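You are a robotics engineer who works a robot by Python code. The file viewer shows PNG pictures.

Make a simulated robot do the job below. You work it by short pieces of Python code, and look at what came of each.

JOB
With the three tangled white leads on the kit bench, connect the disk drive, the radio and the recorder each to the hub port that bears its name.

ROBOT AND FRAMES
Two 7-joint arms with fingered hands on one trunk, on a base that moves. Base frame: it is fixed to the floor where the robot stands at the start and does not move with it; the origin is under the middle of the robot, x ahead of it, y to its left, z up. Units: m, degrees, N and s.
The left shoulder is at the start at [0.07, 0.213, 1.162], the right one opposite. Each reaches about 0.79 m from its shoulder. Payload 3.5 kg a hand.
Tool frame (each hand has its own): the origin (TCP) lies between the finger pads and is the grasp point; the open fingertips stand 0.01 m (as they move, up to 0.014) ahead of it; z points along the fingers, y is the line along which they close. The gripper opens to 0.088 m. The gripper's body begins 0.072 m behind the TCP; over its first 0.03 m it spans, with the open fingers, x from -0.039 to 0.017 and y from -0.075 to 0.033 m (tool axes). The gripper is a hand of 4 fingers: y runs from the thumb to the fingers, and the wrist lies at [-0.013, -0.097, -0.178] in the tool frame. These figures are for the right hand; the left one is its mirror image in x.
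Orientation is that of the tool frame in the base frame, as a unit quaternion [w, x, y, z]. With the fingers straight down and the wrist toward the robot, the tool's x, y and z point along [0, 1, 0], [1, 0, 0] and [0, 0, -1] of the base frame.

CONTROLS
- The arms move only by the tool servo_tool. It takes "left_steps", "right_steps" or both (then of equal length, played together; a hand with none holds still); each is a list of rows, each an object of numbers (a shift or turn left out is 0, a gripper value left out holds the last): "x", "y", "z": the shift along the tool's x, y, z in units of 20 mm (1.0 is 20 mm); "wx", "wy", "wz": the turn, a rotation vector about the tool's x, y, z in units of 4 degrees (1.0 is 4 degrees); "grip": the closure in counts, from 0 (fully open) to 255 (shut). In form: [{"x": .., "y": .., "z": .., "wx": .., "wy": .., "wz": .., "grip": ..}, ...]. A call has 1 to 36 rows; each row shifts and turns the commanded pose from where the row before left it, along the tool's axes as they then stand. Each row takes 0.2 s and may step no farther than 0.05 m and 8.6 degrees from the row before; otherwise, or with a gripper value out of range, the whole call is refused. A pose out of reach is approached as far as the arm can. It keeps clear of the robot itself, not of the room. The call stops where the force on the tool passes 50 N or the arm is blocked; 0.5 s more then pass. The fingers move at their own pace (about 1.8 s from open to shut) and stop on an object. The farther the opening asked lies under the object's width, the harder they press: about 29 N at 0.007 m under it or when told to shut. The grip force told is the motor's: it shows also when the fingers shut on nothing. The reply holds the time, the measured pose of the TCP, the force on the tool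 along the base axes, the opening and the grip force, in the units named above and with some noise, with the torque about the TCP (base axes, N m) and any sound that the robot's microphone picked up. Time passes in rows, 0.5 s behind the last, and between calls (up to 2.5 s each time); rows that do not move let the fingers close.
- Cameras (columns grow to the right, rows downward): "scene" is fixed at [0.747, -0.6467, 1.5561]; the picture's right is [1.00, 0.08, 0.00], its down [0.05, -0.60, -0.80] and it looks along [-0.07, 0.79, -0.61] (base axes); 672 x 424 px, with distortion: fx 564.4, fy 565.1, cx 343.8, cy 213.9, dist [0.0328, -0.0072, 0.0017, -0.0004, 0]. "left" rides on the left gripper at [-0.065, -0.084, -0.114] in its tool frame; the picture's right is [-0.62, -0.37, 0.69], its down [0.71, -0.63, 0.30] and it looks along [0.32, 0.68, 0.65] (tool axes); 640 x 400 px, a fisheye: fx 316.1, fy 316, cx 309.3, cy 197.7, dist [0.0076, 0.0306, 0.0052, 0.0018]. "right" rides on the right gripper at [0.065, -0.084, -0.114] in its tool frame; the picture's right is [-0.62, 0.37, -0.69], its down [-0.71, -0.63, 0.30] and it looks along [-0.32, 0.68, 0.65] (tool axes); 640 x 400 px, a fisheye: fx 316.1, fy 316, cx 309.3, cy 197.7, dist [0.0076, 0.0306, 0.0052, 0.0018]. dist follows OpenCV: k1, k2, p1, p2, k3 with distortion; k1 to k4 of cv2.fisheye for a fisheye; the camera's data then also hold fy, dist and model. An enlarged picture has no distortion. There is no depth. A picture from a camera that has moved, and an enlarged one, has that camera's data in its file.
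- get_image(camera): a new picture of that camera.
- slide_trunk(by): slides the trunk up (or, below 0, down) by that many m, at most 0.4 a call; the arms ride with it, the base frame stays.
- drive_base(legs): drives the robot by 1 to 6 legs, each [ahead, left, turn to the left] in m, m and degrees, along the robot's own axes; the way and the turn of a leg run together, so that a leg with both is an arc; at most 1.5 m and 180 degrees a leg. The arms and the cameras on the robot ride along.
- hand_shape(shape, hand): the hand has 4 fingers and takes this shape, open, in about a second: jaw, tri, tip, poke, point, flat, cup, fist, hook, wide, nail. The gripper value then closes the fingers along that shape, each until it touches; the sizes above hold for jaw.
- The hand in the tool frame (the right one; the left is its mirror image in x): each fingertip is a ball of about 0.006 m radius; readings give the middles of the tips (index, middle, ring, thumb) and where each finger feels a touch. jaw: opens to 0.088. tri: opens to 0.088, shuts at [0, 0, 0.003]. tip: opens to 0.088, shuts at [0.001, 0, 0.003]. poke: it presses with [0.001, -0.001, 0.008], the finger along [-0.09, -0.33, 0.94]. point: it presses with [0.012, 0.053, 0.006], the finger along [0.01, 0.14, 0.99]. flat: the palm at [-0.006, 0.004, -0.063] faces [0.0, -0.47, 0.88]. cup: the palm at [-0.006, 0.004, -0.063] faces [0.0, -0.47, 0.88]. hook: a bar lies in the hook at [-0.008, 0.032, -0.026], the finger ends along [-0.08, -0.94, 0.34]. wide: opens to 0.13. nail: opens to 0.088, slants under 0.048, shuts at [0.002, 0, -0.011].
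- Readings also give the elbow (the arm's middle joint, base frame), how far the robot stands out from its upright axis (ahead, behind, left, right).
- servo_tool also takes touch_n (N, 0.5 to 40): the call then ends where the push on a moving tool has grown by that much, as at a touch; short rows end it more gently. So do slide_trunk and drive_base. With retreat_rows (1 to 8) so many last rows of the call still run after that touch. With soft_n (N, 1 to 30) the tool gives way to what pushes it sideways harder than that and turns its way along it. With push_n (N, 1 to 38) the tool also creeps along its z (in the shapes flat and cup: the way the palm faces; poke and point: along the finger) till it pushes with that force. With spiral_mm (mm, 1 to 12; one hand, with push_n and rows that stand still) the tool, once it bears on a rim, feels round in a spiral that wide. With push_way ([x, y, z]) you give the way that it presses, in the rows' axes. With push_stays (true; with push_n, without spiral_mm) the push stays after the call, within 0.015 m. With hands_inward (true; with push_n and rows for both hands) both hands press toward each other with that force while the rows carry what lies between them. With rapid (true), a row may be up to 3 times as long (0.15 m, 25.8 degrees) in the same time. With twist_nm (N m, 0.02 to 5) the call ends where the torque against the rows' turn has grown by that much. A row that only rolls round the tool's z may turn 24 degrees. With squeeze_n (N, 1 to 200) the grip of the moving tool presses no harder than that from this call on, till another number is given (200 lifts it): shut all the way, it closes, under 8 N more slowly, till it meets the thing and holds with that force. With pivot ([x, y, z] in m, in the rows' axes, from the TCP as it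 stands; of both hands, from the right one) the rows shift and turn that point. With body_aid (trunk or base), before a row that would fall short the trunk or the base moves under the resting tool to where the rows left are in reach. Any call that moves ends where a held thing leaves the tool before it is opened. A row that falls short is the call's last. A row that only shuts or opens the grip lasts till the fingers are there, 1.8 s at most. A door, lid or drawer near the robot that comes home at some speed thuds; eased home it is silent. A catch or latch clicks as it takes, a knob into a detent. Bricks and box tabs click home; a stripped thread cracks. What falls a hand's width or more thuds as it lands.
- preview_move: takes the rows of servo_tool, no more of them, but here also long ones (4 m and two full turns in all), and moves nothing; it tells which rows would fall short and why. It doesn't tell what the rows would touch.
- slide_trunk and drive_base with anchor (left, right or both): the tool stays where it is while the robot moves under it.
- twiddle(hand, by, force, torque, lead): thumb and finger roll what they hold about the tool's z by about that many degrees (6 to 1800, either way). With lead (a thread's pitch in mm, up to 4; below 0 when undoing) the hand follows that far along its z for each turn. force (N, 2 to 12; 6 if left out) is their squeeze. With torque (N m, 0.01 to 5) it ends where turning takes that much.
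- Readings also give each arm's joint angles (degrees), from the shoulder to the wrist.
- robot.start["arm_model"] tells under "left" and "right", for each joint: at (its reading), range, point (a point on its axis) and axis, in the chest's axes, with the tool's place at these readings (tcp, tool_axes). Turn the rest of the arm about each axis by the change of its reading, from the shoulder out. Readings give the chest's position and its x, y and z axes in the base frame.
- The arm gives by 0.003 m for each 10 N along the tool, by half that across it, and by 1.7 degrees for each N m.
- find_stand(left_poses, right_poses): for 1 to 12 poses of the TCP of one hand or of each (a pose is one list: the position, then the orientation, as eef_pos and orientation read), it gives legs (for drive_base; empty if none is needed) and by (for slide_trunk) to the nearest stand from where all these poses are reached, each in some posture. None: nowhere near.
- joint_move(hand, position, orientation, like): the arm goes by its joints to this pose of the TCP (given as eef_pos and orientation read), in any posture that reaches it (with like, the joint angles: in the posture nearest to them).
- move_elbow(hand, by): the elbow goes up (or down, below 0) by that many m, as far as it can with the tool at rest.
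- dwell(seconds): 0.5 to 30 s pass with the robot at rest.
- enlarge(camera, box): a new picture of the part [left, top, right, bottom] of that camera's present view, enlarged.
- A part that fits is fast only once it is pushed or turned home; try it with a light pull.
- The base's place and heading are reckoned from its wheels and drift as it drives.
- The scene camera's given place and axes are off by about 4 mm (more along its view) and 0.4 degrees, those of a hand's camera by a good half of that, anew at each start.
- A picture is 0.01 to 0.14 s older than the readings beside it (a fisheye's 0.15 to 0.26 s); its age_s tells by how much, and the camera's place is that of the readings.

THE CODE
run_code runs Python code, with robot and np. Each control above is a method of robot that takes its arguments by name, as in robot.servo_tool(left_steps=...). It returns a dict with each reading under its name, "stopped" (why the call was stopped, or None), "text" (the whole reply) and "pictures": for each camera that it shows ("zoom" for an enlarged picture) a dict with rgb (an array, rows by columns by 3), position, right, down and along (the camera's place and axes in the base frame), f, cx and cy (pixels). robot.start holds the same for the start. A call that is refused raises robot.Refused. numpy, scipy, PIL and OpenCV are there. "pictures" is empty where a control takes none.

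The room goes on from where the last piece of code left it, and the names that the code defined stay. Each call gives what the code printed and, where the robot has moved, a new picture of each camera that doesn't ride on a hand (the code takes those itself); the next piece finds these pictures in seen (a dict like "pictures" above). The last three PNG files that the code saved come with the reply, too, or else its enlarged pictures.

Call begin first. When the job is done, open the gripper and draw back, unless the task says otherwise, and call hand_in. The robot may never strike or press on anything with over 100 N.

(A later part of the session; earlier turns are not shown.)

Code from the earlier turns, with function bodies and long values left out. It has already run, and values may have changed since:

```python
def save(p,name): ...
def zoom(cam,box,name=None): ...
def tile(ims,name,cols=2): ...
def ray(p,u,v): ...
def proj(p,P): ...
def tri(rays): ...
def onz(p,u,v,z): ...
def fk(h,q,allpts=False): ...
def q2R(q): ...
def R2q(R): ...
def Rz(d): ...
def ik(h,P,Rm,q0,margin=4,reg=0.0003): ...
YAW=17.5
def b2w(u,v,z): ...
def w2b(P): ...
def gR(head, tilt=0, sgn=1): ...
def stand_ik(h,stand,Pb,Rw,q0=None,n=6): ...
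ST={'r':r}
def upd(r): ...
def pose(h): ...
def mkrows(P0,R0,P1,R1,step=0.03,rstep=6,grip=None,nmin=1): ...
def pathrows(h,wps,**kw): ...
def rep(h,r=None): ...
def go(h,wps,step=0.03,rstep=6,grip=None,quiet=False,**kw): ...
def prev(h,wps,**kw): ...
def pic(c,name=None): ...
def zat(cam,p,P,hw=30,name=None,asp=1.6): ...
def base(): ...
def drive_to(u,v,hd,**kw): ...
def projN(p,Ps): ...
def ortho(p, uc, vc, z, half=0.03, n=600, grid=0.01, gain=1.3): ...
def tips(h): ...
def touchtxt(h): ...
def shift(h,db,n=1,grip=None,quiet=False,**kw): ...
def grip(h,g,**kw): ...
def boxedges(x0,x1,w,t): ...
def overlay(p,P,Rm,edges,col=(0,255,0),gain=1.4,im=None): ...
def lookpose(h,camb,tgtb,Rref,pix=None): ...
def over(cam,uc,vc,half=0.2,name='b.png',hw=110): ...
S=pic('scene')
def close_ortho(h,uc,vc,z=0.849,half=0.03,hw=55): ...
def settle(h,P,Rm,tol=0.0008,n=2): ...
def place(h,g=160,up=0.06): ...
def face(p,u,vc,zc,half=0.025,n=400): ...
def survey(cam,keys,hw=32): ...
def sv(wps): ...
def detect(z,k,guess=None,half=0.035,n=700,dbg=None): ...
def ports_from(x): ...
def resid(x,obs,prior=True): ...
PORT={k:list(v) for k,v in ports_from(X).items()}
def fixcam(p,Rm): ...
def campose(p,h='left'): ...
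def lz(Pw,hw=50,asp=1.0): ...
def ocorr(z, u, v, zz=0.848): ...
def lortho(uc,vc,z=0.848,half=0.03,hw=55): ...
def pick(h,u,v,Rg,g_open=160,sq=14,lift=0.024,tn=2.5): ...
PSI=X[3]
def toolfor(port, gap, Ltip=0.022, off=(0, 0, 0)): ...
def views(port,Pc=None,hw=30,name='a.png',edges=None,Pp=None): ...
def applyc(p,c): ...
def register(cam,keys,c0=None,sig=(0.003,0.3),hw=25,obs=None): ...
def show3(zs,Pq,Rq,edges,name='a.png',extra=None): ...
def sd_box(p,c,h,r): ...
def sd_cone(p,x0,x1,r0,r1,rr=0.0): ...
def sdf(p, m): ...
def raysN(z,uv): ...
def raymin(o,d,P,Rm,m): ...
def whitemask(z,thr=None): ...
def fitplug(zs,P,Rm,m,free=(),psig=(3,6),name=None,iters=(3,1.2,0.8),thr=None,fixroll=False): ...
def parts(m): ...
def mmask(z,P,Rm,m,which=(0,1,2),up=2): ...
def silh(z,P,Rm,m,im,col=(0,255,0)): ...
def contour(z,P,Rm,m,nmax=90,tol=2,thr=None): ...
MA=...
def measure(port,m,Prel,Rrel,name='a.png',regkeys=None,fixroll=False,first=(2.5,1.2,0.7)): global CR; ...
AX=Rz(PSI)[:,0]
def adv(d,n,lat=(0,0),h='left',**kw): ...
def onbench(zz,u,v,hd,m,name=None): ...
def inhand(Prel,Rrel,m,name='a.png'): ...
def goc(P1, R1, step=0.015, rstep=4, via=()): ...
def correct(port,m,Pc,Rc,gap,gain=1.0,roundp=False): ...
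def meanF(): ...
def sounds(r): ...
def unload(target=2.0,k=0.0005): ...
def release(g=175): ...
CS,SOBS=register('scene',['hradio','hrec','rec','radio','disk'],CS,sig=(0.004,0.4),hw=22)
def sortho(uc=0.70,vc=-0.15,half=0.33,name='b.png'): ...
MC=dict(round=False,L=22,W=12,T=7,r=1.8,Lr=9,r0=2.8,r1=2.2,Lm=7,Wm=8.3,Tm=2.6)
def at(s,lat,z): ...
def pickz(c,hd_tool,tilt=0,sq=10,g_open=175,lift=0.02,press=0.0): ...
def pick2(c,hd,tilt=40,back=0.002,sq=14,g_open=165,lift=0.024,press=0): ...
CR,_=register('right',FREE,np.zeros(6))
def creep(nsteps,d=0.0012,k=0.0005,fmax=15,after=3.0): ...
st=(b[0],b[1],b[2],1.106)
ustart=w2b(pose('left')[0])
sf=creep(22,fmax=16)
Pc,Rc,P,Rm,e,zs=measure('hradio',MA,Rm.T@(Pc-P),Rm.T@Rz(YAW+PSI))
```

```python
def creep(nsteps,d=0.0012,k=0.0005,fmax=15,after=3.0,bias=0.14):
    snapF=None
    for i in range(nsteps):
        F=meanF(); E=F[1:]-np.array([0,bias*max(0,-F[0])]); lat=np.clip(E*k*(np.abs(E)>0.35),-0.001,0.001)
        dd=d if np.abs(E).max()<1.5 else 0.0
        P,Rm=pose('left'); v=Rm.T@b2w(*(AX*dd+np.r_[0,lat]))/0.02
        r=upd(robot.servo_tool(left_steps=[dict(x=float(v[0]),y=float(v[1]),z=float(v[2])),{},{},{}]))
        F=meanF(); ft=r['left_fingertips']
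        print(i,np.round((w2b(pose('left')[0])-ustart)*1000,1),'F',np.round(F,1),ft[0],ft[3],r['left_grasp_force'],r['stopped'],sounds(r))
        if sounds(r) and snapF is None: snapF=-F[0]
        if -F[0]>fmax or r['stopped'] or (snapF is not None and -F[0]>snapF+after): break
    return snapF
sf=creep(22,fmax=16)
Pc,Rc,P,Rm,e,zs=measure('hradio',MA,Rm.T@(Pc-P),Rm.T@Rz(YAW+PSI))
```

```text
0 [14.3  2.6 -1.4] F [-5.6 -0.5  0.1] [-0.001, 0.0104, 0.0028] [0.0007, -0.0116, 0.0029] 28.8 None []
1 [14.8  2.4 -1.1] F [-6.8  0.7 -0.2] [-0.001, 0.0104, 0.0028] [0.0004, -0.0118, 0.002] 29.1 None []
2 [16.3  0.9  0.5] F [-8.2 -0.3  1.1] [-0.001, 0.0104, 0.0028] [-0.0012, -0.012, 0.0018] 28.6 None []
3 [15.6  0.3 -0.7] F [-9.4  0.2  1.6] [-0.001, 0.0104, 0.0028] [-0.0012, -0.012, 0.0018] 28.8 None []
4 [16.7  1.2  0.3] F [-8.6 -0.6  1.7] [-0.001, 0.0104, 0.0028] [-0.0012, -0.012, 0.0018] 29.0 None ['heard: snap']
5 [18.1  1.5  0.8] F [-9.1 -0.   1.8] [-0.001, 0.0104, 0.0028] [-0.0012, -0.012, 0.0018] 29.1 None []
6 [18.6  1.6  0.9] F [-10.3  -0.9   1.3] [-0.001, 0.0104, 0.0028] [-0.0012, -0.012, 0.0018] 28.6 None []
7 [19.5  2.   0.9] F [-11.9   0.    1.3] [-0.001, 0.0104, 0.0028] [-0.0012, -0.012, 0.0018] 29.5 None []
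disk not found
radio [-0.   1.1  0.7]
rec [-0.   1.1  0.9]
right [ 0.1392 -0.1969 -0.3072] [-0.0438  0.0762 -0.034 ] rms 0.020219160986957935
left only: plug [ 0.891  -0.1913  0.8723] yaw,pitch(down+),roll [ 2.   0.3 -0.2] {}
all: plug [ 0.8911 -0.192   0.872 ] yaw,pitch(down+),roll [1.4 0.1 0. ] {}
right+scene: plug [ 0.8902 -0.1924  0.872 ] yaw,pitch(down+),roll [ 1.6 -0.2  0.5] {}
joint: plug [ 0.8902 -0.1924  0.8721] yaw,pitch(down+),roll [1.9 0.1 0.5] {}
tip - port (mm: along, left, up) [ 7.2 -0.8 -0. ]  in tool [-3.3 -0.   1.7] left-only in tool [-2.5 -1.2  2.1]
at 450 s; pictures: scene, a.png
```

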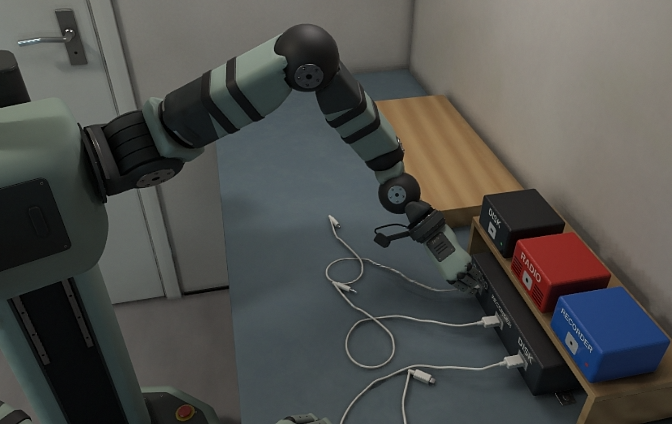

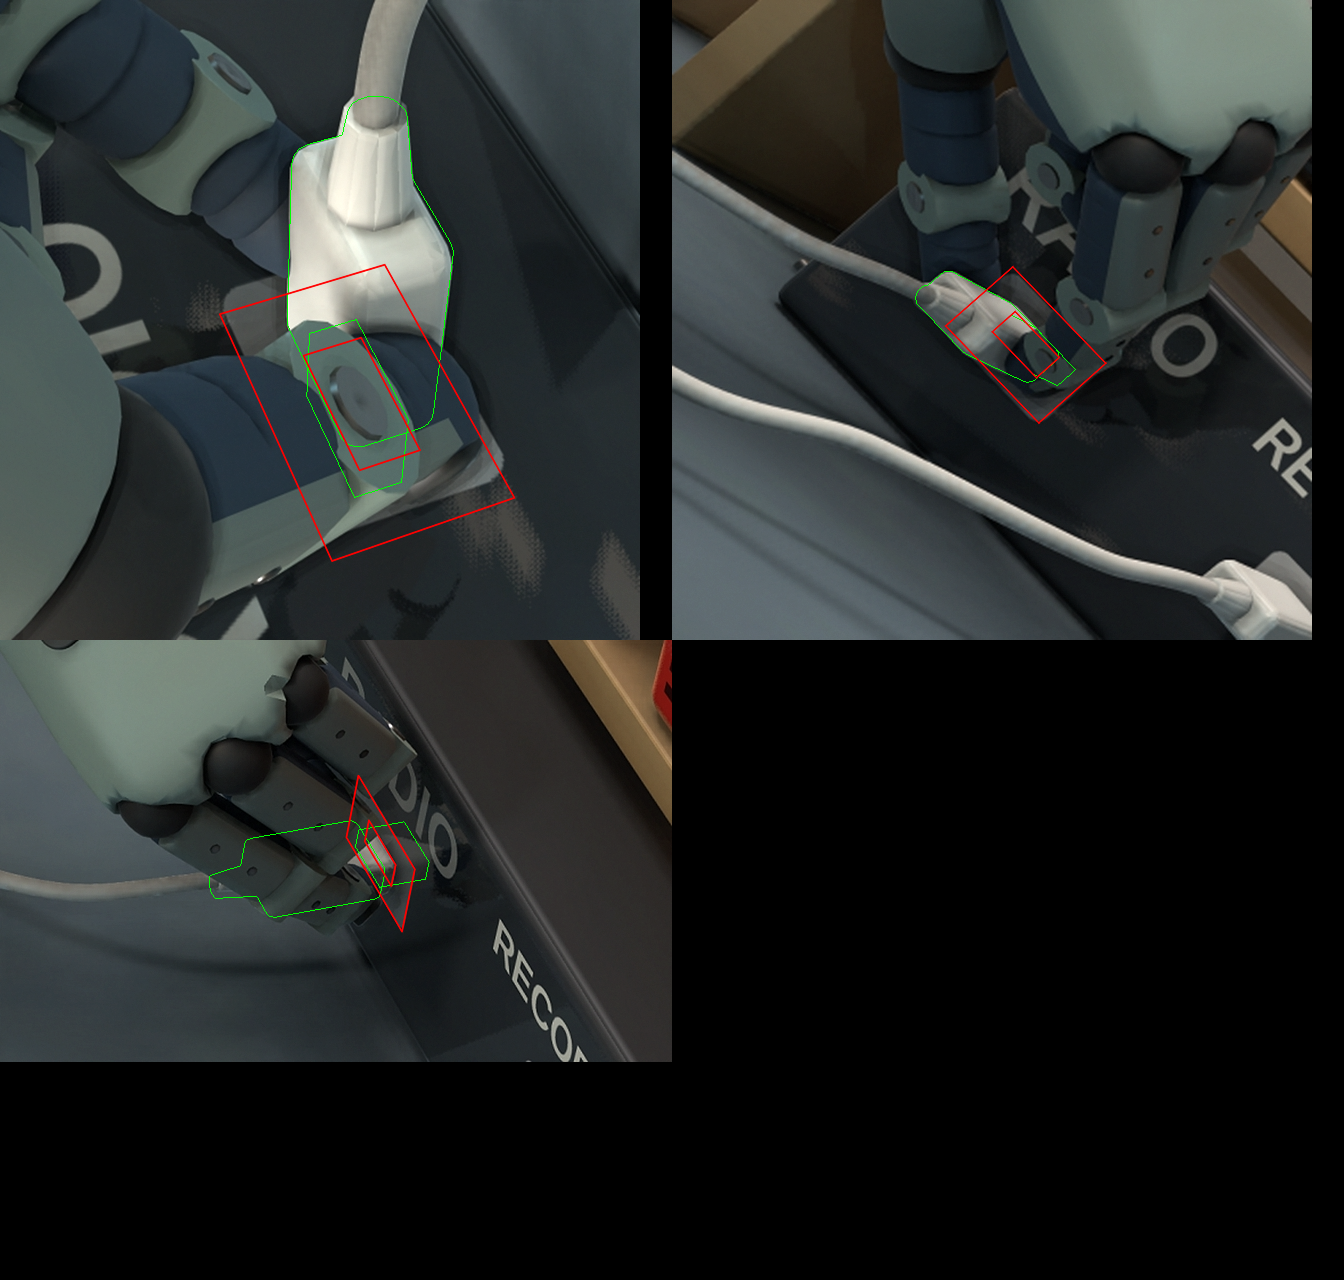

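```python
creep(4,fmax=15,bias=0.1)
unload(2.0); adv(0.001,1); release(); upd(robot.dwell(seconds=0.5))
go('left',[(b2w(0.80,-0.15,1.0),gR(10,20))])
def gapview(keys,m,name='a.png'):
    ims=[]
    for k in keys:
        mm=m[k] if k in m else m
        Pq=b2w(*PORT[k])-(mm['L']/2+1)/1000*Rz(YAW+PSI)[:,0]
        z=applyc(zat('scene',applyc(S,CS),Pq,15),CS); ims.append(np.clip(z['rgb']*1.5,0,255).astype(np.uint8))
    tile(ims,name)
gapview(['hradio','hrec','hdisk'],MA)
sortho()
```

```text
0 [20.   1.9  1. ] F [-13.5   1.5   1.8] [-0.001, 0.0104, 0.0028] [-0.002, -0.0126, 0.0017] 28.9 None []
1 [19.9  2.   1. ] F [-13.6  -0.3   1.3] [-0.001, 0.0104, 0.0028] [-0.002, -0.0126, 0.0017] 29.5 None []
2 [20.   2.1  1. ] F [-14.6  -0.5   1.4] [-0.0022, 0.0094, 0.003] [-0.0005, -0.0126, 0.002] 29.2 None []
3 [21.3  1.8  0.3] F [-16.3  -0.2   1.2] [-0.0022, 0.0094, 0.003] [-0.0005, -0.0126, 0.002] 29.2 None []
0 [20.8  1.7  0.1] F [-12.8   0.1   1.1] None []
1 [19.6  1.2 -0.8] F [-8.7 -1.1 -0.4] None []
2 [18.5  1.5 -0.6] F [-4.  -0.6 -0.9] None []
3 [17.3  1.3 -0.1] F [ 0.6 -0.9 -0.9] None []
4 [16.5  0.5 -0.5] F [ 2.7 -0.9  0.7] None []
t=458.2 left b=[ 0.8895 -0.1933  0.8747] F=[1.6, 1.0, 1.2] mean=None open=0.0082 gf=29.1 q=[142.  42. -56. 102. -45.  20. -92.] stop=None
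    [[-0.0011, 0.0104, 0.0034], [0.0072, -0.0018, -0.0506], [0.0217, -0.0033, -0.0554], [0.0014, -0.0113, 0.0018]] ['left_touch: [[-0.0007, 0.008, 0.003], -, -, [0.0018, -0.0093, 0.0013]]'] []
t=460.0 left b=[ 0.8905 -0.1936  0.8741] F=[-0.7, 0.6, 0.7] mean=[0.62, 0.33, 0.25] open=0.027 gf=0.1 q=[142.  42. -56. 102. -45.  20. -92.] stop=None
[]
t=461.5 left b=[ 0.8764 -0.1931  0.893 ] F=[-0.6, -0.1, 0.8] mean=None open=0.0269 gf=0.0 q=[145.  38. -58. 106. -46.  20. -92.] stop=None
[]
t=462.9 left b=[ 0.8359 -0.1925  0.9329] F=[-0.1, 0.3, 0.0] mean=None open=0.0269 gf=0.2 q=[151.  29. -64. 118. -48.  20. -93.] stop=None
t=464.7 left b=[ 0.8009 -0.1489  1.003 ] F=[0.0, 0.1, 1.1] mean=None open=0.0269 gf=0.0 q=[157.  17. -78. 115. -55.  -8. -65.] stop=None
   err mm [0.9 1.1 3. ] deg 0.37
at 465 s; pictures: scene, a.png, b.png
```

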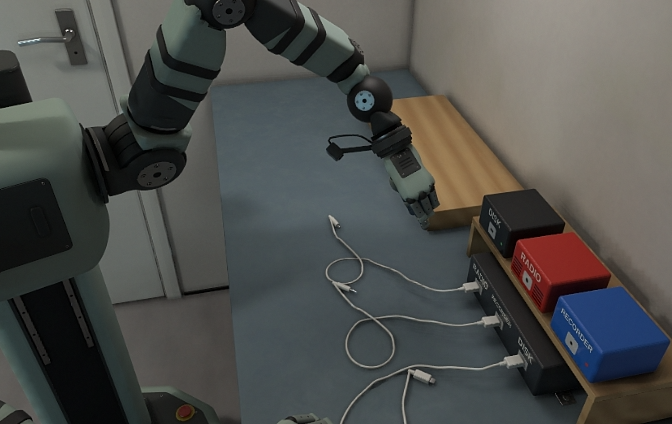

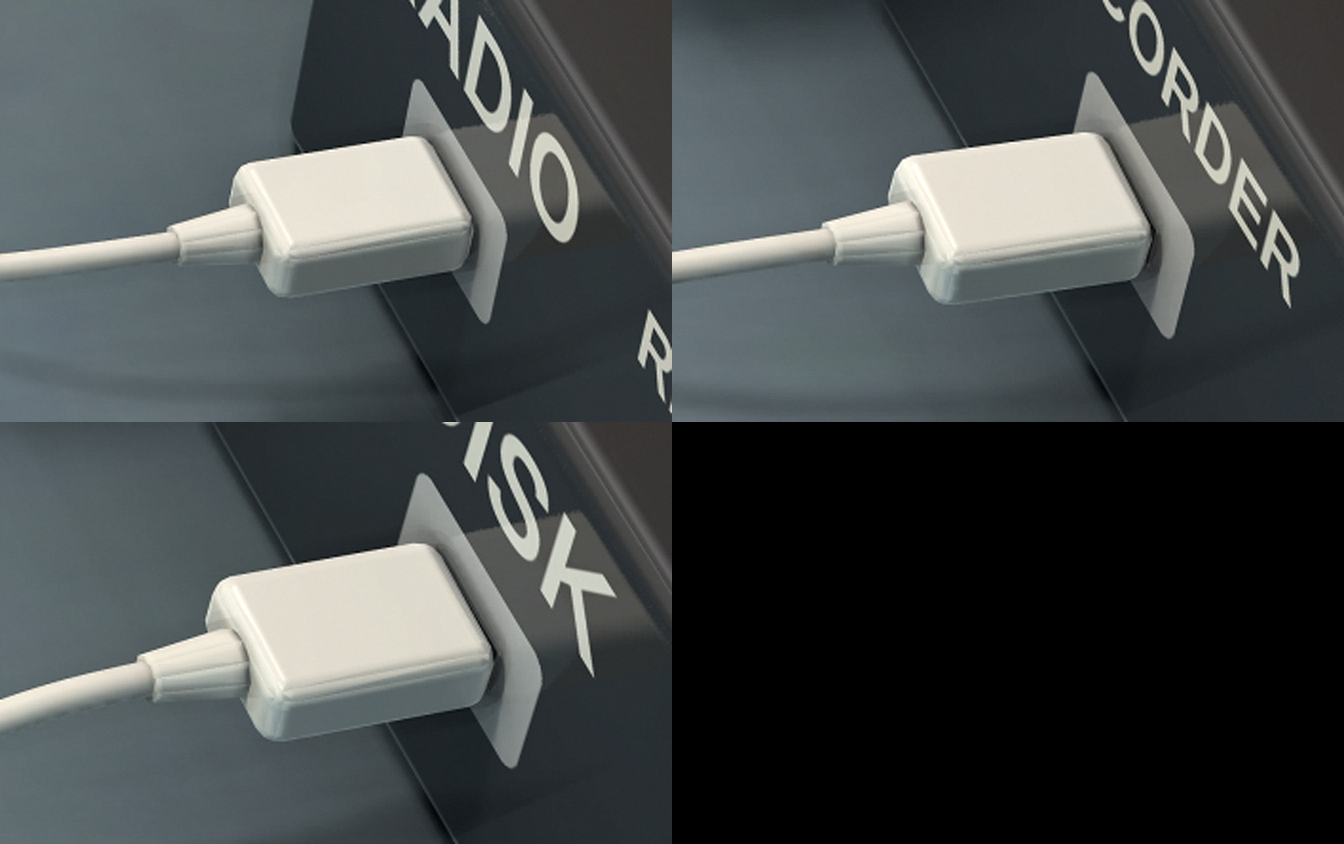

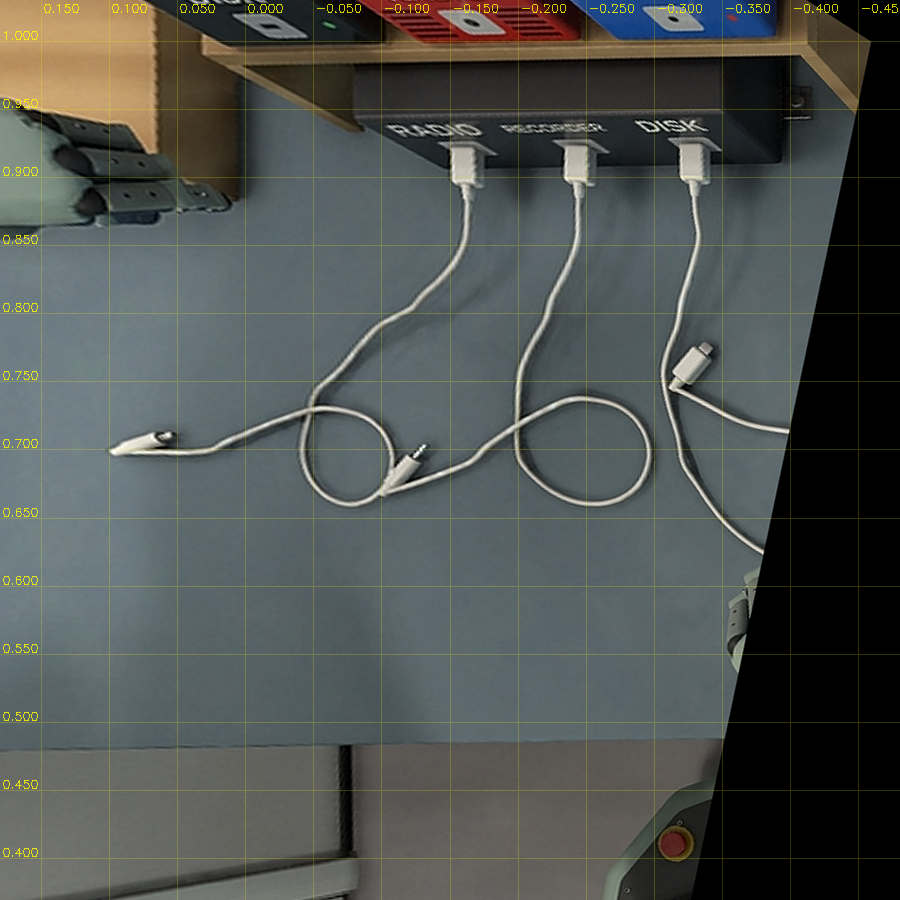

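```python
Rg=gR(-40,40)
wp=[(b2w(0.78,-0.28,0.95),gR(-20,35)),(b2w(0.78,-0.335,0.90),Rg)]
prev('left',wp+[(b2w(0.763,-0.312,0.849),Rg),(b2w(0.78,-0.30,0.95),gR(-20,40)),(b2w(0.85,-0.15,0.957),gR(0,40)),(b2w(0.93,-0.145,0.957),gR(0,40))])
go('left',wp,grip=180); upd(robot.dwell(seconds=0.5))
o1,zz=lortho(0.765,-0.313,z=0.847,half=0.035); z3=applyc(zat('scene',applyc(S,CS),b2w(0.765,-0.313,0.845),20),CS)
tile([o1,ortho(z3,0.765,-0.313,0.847,half=0.035)],'a.png')
```

```text
every row is in reach
left fingertips at the last pose, as now bent (base frame): [[0.939, 0.122, 0.952], [0.91, 0.137, 0.99], [0.916, 0.142, 1.004], [0.926, 0.159, 0.953]]
t=467.1 left b=[ 0.7775 -0.3362  0.8998] F=[-0.1, -0.8, -0.6] mean=None open=0.0266 gf=0.0 q=[ 133.   30.  -48.   97.  -65.    2. -104.] stop=None
   err mm [-2.5 -1.2 -0.2] deg 0.45
at 468 s; pictures: scene, a.png
```

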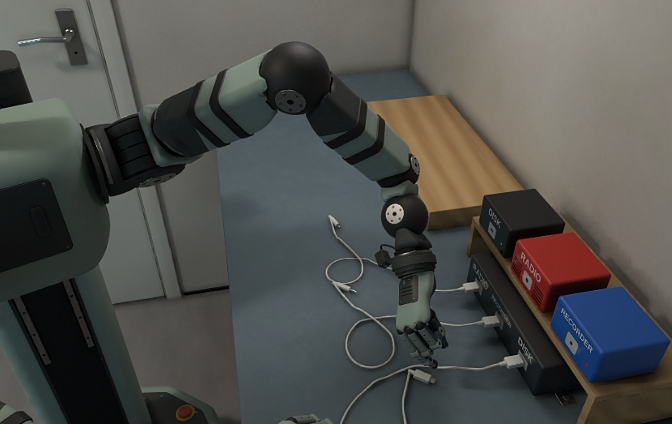

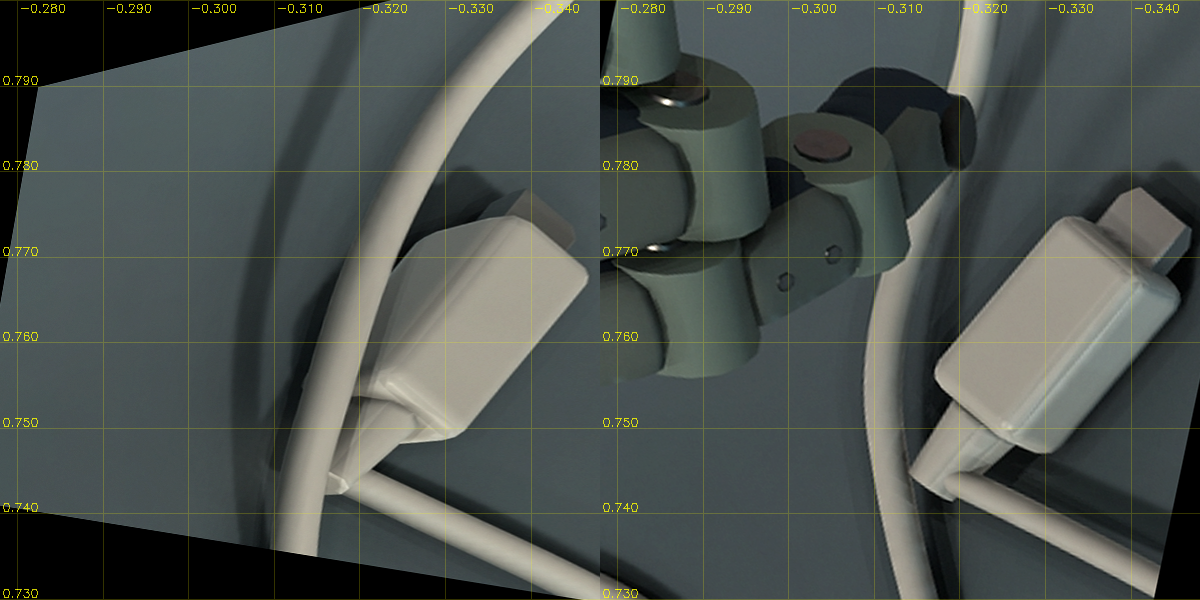

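```python
MC.update(L=25,W=12,T=8.2,Lm=6.5)
Pc,Rc,MC=fitplug([zz,z3],b2w(0.7618,-0.3315,0.8445),Rz(YAW-39),MC,free=('L','W','T'),name='b.png',iters=(1.5,0.8,0.5))
c=w2b(Pc); hd=np.degrees(np.arctan2(Rc[1,0],Rc[0,0]))-YAW; d=Rz(hd)[:,0]; Rg=gR(hd,40)
t=c-d*(0.002+0.002); s0=t+d*0.036
go('left',[(b2w(s0[0],s0[1],0.88),Rg)],grip=185,quiet=True)
go('left',[(b2w(s0[0],s0[1],0.853),Rg)],step=0.006); print(tips('left')[[0,3]],touchtxt('left'))
go('left',[(b2w(t[0],t[1],0.8515),Rg)],step=0.004,touch_n=4); print(tips('left')[[0,3]],touchtxt('left'))
z1=lz(pose('left')[0],60); z3=applyc(zat('scene',applyc(S,CS),pose('left')[0],25),CS)
tile([z1['rgb'],z3['rgb']],'a.png')
```

```text
plug [ 0.7597 -0.3292  0.8457] yaw,pitch(down+),roll [-40.3   0.2  -5. ] {'L': np.float64(29.55), 'W': np.float64(12.7), 'T': np.float64(8.88)}
t=469.8 left b=[ 0.7848 -0.3513  0.8512] F=[0.2, 0.4, 2.1] mean=None open=0.0229 gf=0.0 q=[ 124.   34.  -40.   91.  -63.    5. -105.] stop=None
   err mm [ 0.6 -1.4 -1.8] deg 0.27
[[ 0.7742 -0.3654  0.8488]
 [ 0.7997 -0.3384  0.8496]] []
t=472.3 left b=[ 0.7577 -0.325   0.852 ] F=[0.1, 0.3, -0.2] mean=None open=0.0229 gf=0.1 q=[ 127.   33.  -44.  100.  -66.    7. -112.] stop=None
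   err mm [1.1 1.6 0.5] deg 0.39
[[ 0.7471 -0.3391  0.8497]
 [ 0.7713 -0.3118  0.8489]] []
at 472 s; pictures: scene, b.png, a.png
```

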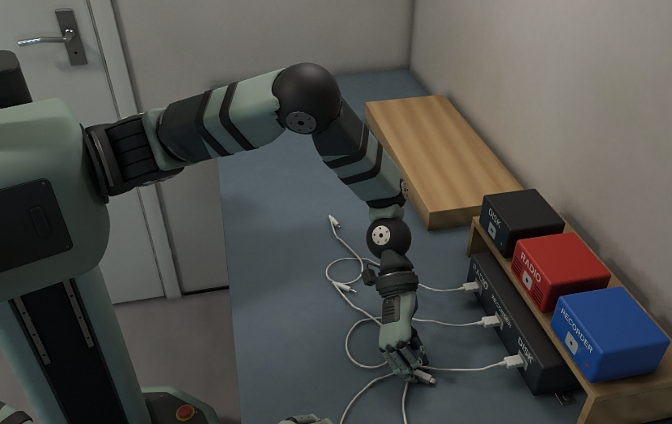

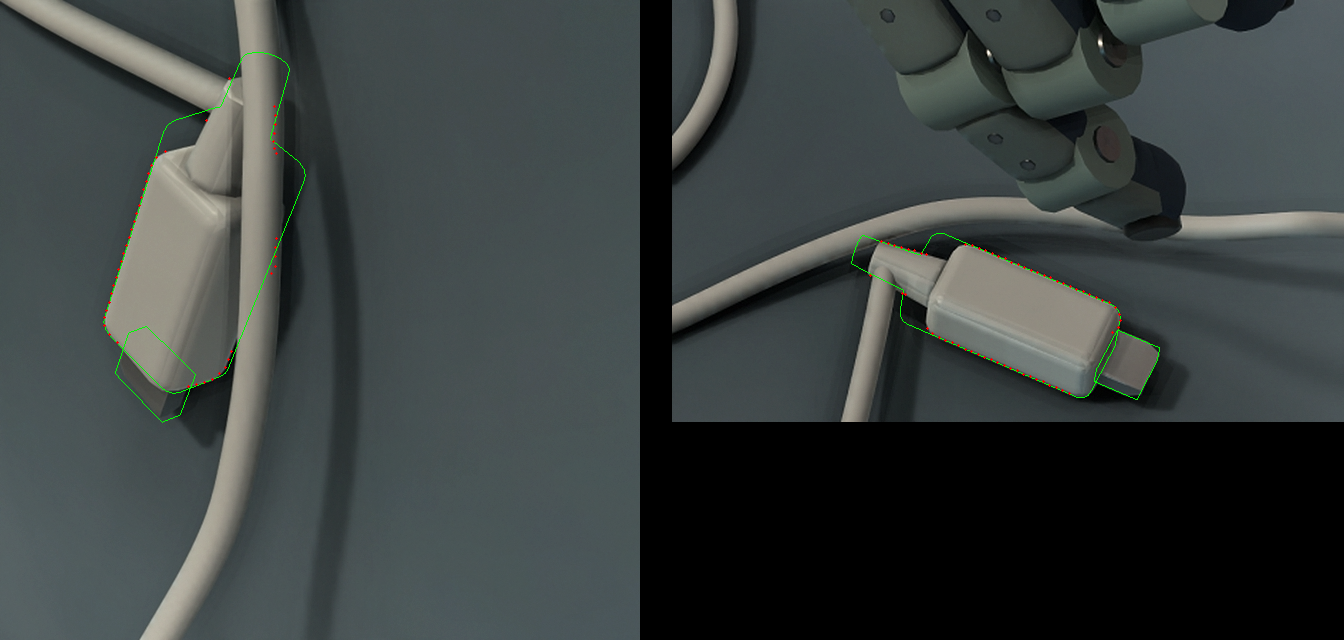

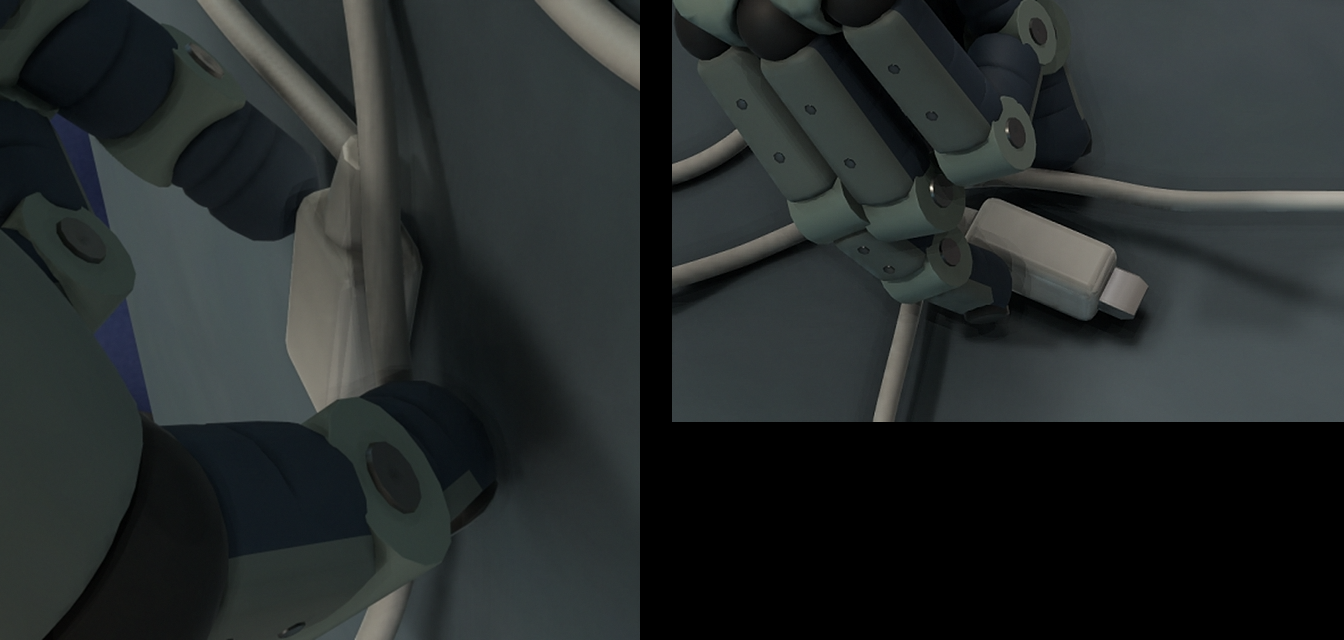

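```python
MC.update(L=25,W=12.5,T=8.7,Lm=6.5,Lr=9)
shift('left',(0,0,0.04),n=5)
go('left',[(b2w(0.80,-0.36,0.89),gR(0,0))],grip=245)
go('left',[(b2w(0.80,-0.36,0.852),None)],step=0.006,touch_n=3)
shift('left',(-0.008,0.04,0),n=8,touch_n=3)
shift('left',(-0.04,0.035,0),n=10,touch_n=3)
shift('left',(0,-0.008,0.0),n=2)
shift('left',(0,0,0.05),n=5)
go('left',[(b2w(0.78,-0.335,0.90),Rg)],grip=180); upd(robot.dwell(seconds=0.5))
o1,zz=lortho(0.762,-0.325,z=0.8485,half=0.04,hw=65); z3=applyc(zat('scene',applyc(S,CS),b2w(0.762,-0.325,0.845),25),CS)
tile([o1,ortho(z3,0.762,-0.325,0.8485,half=0.04)],'a.png')
```

```text
t=473.7 left b=[ 0.7592 -0.3236  0.8909] F=[-0.5, 0.4, -0.3] mean=None open=0.0235 gf=0.1 q=[ 133.   29.  -49.  103.  -67.    4. -109.] stop=None
t=476.2 left b=[ 0.7975 -0.3621  0.8913] F=[0.3, 0.8, -0.4] mean=None open=0.0027 gf=0.0 q=[131.  32. -35.  77. -45. -20. -38.] stop=None
   err mm [-2.5 -2.1  1.3] deg 0.46
t=478.1 left b=[ 0.8015 -0.3605  0.8525] F=[-0.6, 0.2, 0.2] mean=None open=0.0027 gf=0.1 q=[124.  35. -32.  74. -45. -17. -40.] stop=None
   err mm [ 1.5 -0.5  0.5] deg 0.26
t=480.1 left b=[ 0.7935 -0.3197  0.8507] F=[1.3, 0.6, -1.1] mean=None open=0.0027 gf=0.0 q=[129.  35. -39.  83. -47. -14. -45.] stop=None
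t=482.9 left b=[ 0.7523 -0.2843  0.8528] F=[0.3, -0.2, 0.6] mean=None open=0.0034 gf=0.0 q=[134.  31. -46.  99. -50.  -7. -53.] stop=None
t=483.9 left b=[ 0.7534 -0.2926  0.8524] F=[0.5, 0.4, 0.1] mean=None open=0.0016 gf=0.1 q=[134.  31. -44.  98. -50.  -8. -52.] stop=None
t=485.3 left b=[ 0.7542 -0.2911  0.9037] F=[-0.8, -0.4, 0.6] mean=None open=0.004 gf=0.0 q=[141.  27. -49.  99. -51. -13. -49.] stop=None
t=487.7 left b=[ 0.778  -0.3357  0.8982] F=[0.5, 0.3, 0.3] mean=None open=0.023 gf=0.1 q=[ 132.   30.  -48.   97.  -66.    2. -105.] stop=None
   err mm [-2.  -0.7 -1.8] deg 0.37
at 488 s; pictures: scene, a.png
```

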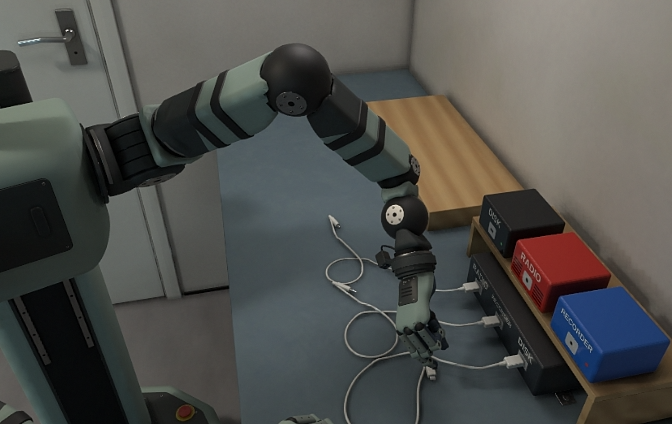

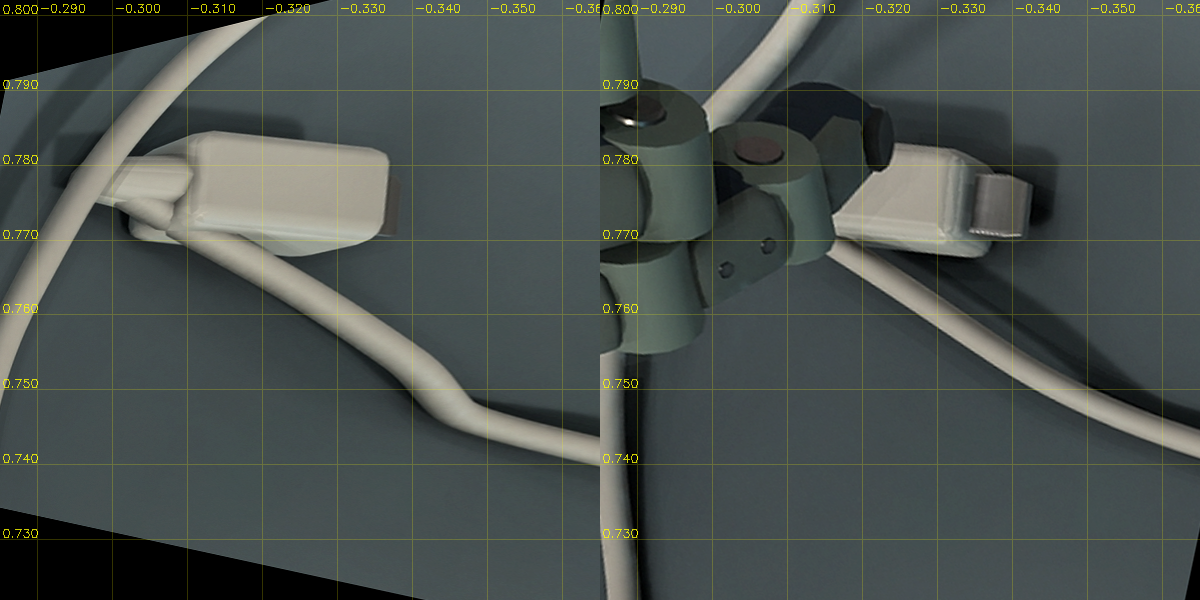

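```python
for tl in (0,15):
    prev('left',[(b2w(0.77,-0.35,0.90),gR(-40,tl)),(b2w(0.772,-0.355,0.88),gR(-95,tl)),(b2w(0.772,-0.355,0.849),None),(b2w(0.777,-0.323,0.849),None),(b2w(0.775,-0.34,0.87),gR(-50,tl)),(b2w(0.77,-0.39,0.85),gR(0,tl))])
    print(stand_ik('left',st,(0.777,-0.355,0.849),gR(-95,tl),q0=ST['r']['left_joint angles'],n=1))
sortho(0.72,-0.25,0.2)
```

```text
left hand would fall short: row 4, 5 (row 4: the arm is stretched; short by 0.002 m and 7.0 degrees; another posture of the arm reaches the last pose; with body_aid the robot looks for a place from which the rows are in reach)
left fingertips at the last pose, as now bent (base frame): [[0.858, -0.158, 0.845], [0.858, -0.136, 0.889], [0.871, -0.129, 0.895], [0.846, -0.122, 0.846]]
(array([  87.4895,   36.3431,   20.7236,   11.2018,    0.0086, -105.3541, -146.8402]), np.float64(0.06933917959482033))
every row is in reach
left fingertips at the last pose, as now bent (base frame): [[0.859, -0.158, 0.845], [0.848, -0.139, 0.89], [0.859, -0.133, 0.899], [0.847, -0.122, 0.847]]
(array([  92.7328,   46.194 ,   27.363 ,   25.4085,  -14.8735,  -96.781 , -141.8889]), np.float64(6.924864940754539e-06))
at 488 s; pictures: scene, b.png
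```

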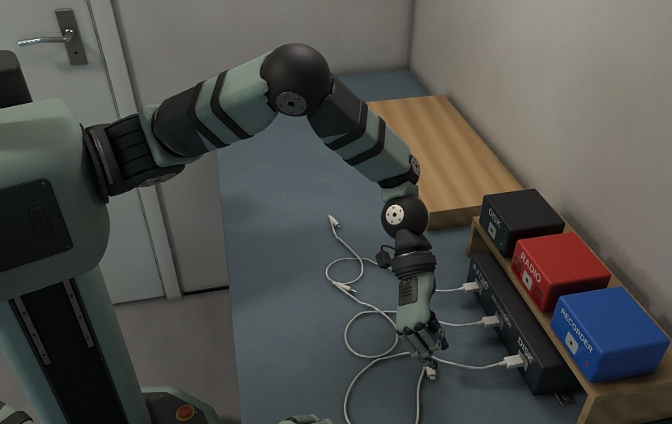

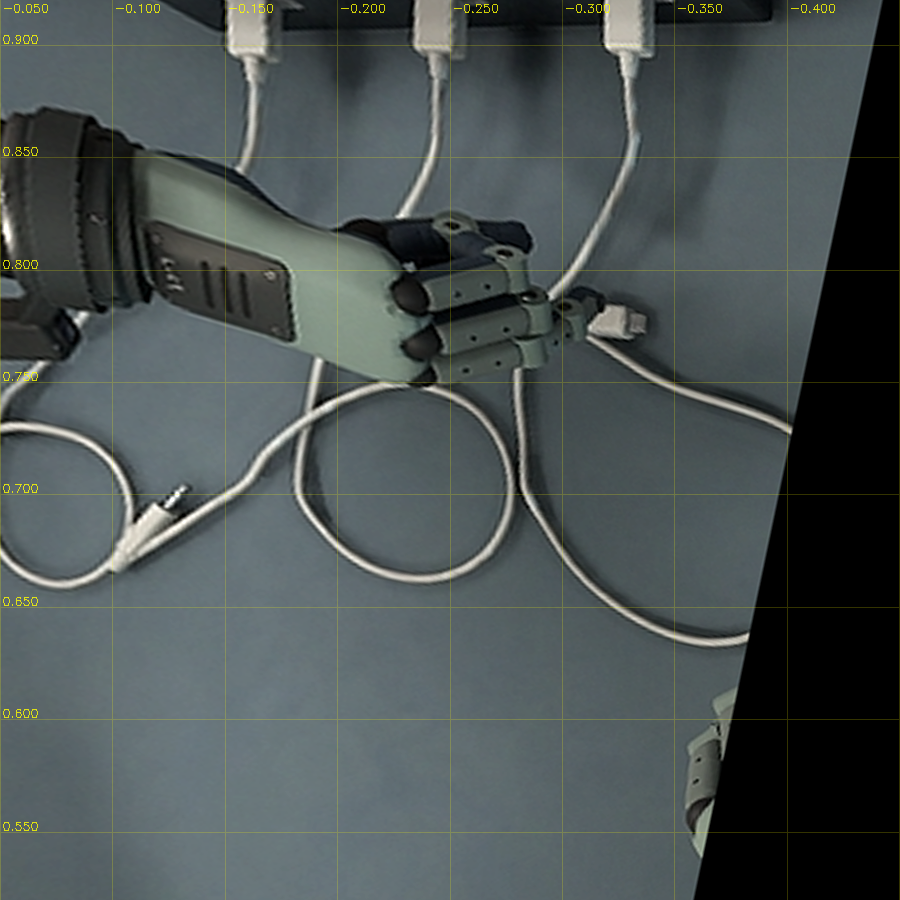

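```python
c=np.array([0.7768,-0.3225,0]); hd=-95; d=Rz(hd)[:,0]; l=Rz(hd)[:,1]; Rg=gR(hd,20)
t=c+d*0.0+l*0.0015; s0=t+d*0.03
go('left',[(b2w(0.77,-0.35,0.895),gR(-50,25)),(b2w(s0[0],s0[1],0.88),Rg)],grip=188,rstep=4)
go('left',[(b2w(s0[0],s0[1],0.857),Rg)],step=0.006)
P=(campose(pic('left'))[0]+pose('left')[0])/2; e=w2b(b2w(*s0)-P); print(e)
shift('left',(e[0],e[1],-0.004),n=3,quiet=True)
shift('left',(0,0,-0.009),n=9,touch_n=2); print(tips('left')[[0,3]])
shift('left',tuple(-d*0.031+np.array([0,0,0.0003])),n=12,touch_n=4); print(tips('left')[[0,3]],touchtxt('left'))
z1=lz(pose('left')[0],60); z3=applyc(zat('scene',applyc(S,CS),pose('left')[0],25),CS); pr=applyc(pic('right'),CR); z2=zat('right',pr,pose('left')[0],30)
tile([z1['rgb'],z3['rgb'],z2['rgb']],'a.png')
```

```text
t=492.8 left b=[ 0.7761 -0.3522  0.8777] F=[-0.6, 0.8, 0.7] mean=None open=0.0224 gf=0.1 q=[  97.   52.   30.   30.  -41.  -97. -119.] stop=None
   err mm [ 0.4  0.3 -2.3] deg 0.43
t=494.1 left b=[ 0.7756 -0.3536  0.8576] F=[0.4, -0.3, 0.4] mean=None open=0.0224 gf=0.0 q=[  93.   51.   30.   29.  -40.  -95. -122.] stop=None
   err mm [-0.1 -1.1  0.6] deg 0.28
[-0.0001  0.0005 -0.8574]
t=496.8 left b=[ 0.7747 -0.3533  0.8501] F=[0.6, 0.6, 0.2] mean=None open=0.0224 gf=0.1 q=[  92.   51.   30.   29.  -40.  -94. -122.] stop=stopped in row 6 (left hand): the force on the tool changed by as much as was asked; the commanded pose now lies on the row's line, as far along as the tool got
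[[ 0.7575 -0.3527  0.8459]
 [ 0.7936 -0.3555  0.8472]]
t=499.9 left b=[ 0.7787 -0.322   0.8515] F=[0.0, 0.2, -0.6] mean=None open=0.0222 gf=0.2 q=[  96.   55.   24.   35.  -50.  -92. -116.] stop=None
[[ 0.7615 -0.3213  0.8473]
 [ 0.7976 -0.3242  0.8487]] []
at 500 s; pictures: scene, a.png
```

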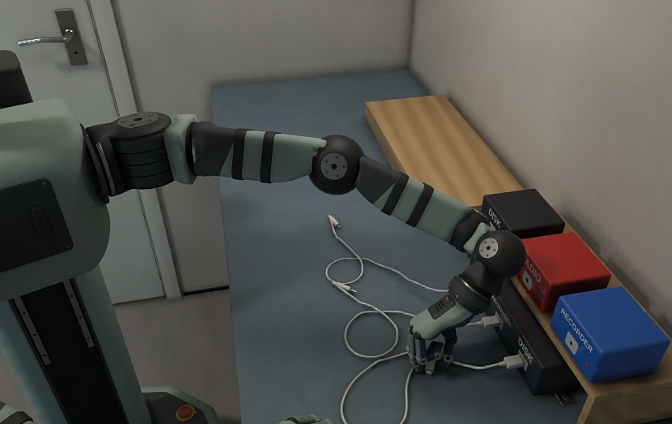

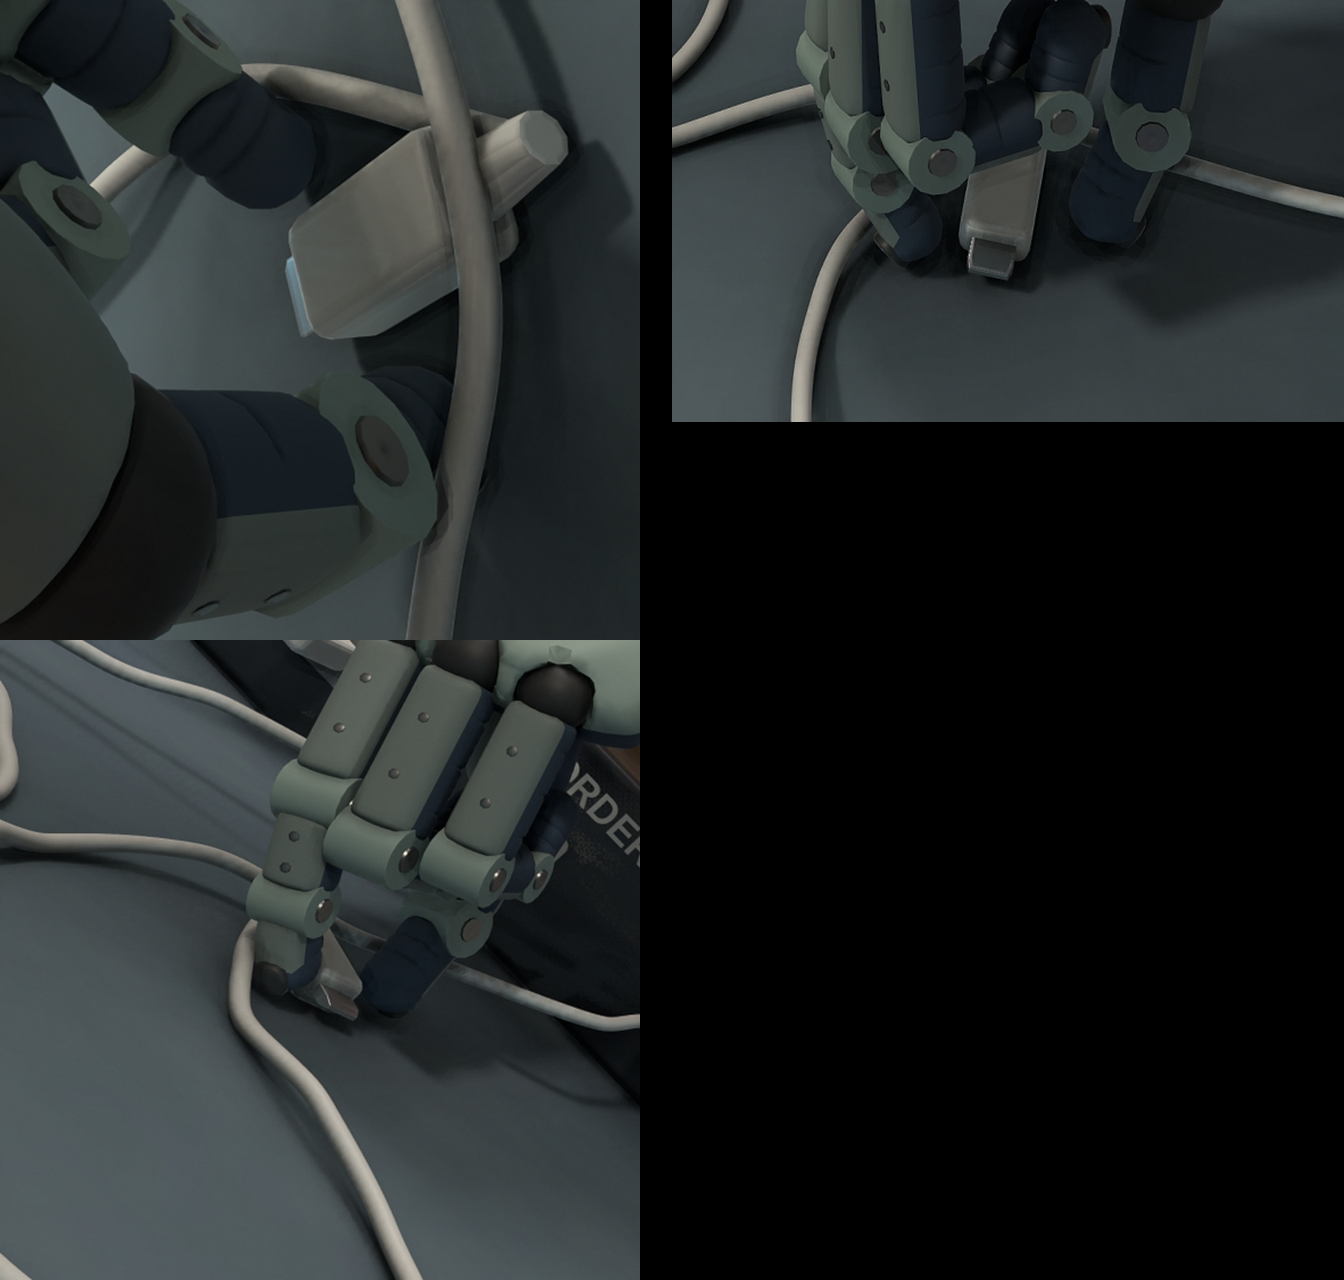

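```python
Pc,Rc,_=fitplug([z1,z3],b2w(0.779,-0.3165,0.8445),Rz(YAW-106),MC,name='b.png',iters=(3,1.5,0.8))
print(w2b(z1['tool'][0]))
```

```text
plug [ 0.7806 -0.3113  0.8471] yaw,pitch(down+),roll [-114.7   -4.2  -10.1] {}
[ 0.7766 -0.3196  0.8514]
at 500 s; pictures: b.png
```

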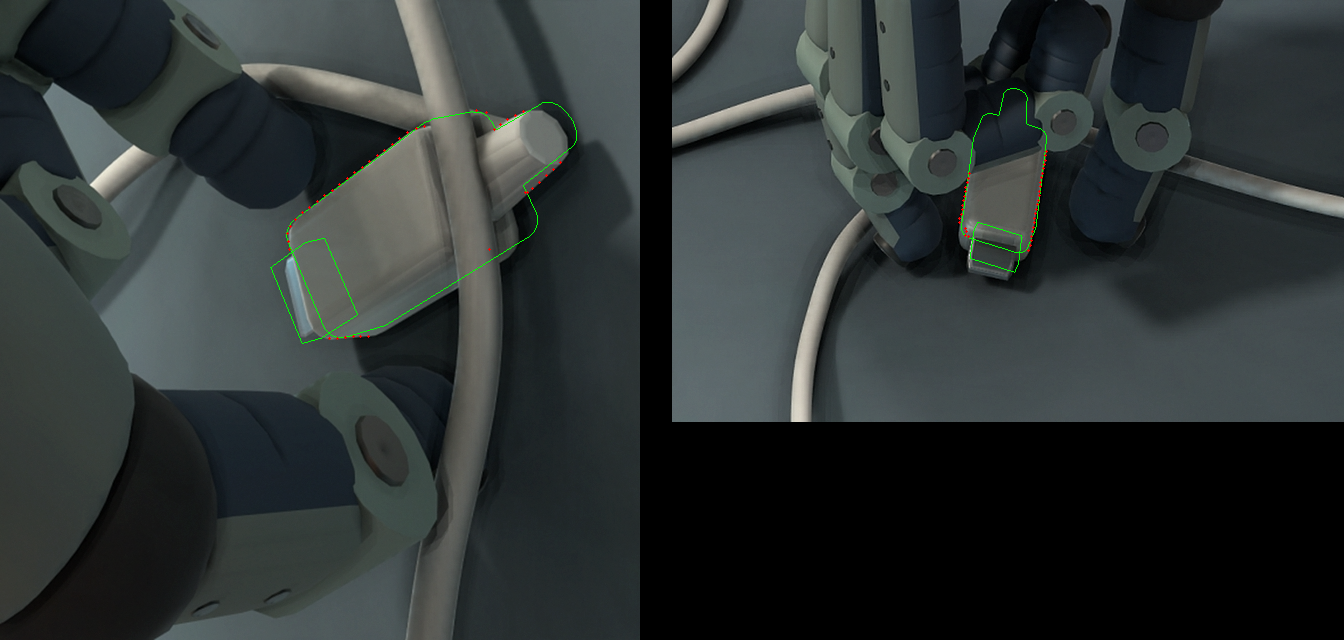

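```python
shift('left',(0.0005,0.003,-0.001),n=3)
grip('left',255,squeeze_n=10); upd(robot.dwell(seconds=0.8)); rep('left'); print(ST['r']['left_fingertips'],touchtxt('left'))
shift('left',(-0.006,-0.03,0.002),n=8,touch_n=4); print(ST['r']['left_fingertips'],touchtxt('left'))
z1=lz(pose('left')[0],60); z3=applyc(zat('scene',applyc(S,CS),pose('left')[0],25),CS); pr=applyc(pic('right'),CR); z2=zat('right',pr,pose('left')[0],30)
tile([z1['rgb'],z3['rgb'],z2['rgb']],'a.png')
```

```text
t=500.6 left b=[ 0.7783 -0.3196  0.8509] F=[0.3, 0.0, 1.5] mean=None open=0.0226 gf=0.1 q=[  96.   55.   24.   35.  -50.  -92. -116.] stop=None
t=501.7 left b=[ 0.7778 -0.3201  0.8526] F=[-1.0, -3.2, 9.0] mean=[-1.06, -0.67, 3.57] open=0.0029 gf=10.0 q=[  96.   55.   24.   35.  -50.  -92. -116.] stop=None
[[-0.0032, 0.009, 0.0047], [0.0068, -0.0038, -0.0415], [0.021, -0.0062, -0.0479], [0.0, -0.0126, 0.0028]] ['left_touch: [[-0.0043, 0.0089, 0.0084], -, -, [-0.0009, -0.0075, 0.0032]]']
t=502.8 left b=[ 0.777  -0.3217  0.8532] F=[-2.0, -2.2, 9.9] mean=[-0.8, -1.68, 7.5] open=0.0022 gf=10.3 q=[  96.   55.   24.   35.  -50.  -92. -116.] stop=None
[[-0.0092, 0.006, 0.0037], [0.0069, -0.0028, -0.0478], [0.0209, -0.0059, -0.0536], [0.0052, -0.0099, 0.0023]] ['left_touch: [[-0.009, 0.0049, 0.0071], -, -, [0.0023, -0.0067, 0.0023]]']
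t=503.9 left b=[ 0.7786 -0.3221  0.8523] F=[0.6, 0.5, 1.8] mean=None open=0.0024 gf=9.9 q=[  96.   55.   24.   35.  -49.  -92. -116.] stop=stopped in row 3 (left hand): the force on the tool changed by as much as was asked; the commanded pose now lies on the row's line, as far along as the tool got
[[-0.0092, 0.006, 0.0037], [0.0068, -0.0012, -0.0496], [0.0208, -0.0039, -0.0551], [0.0061, -0.0087, 0.002]] ['left_touch: [[-0.0086, 0.004, 0.0056], -, -, [0.0022, -0.0073, 0.0019]]']
at 504 s; pictures: scene, a.png
```

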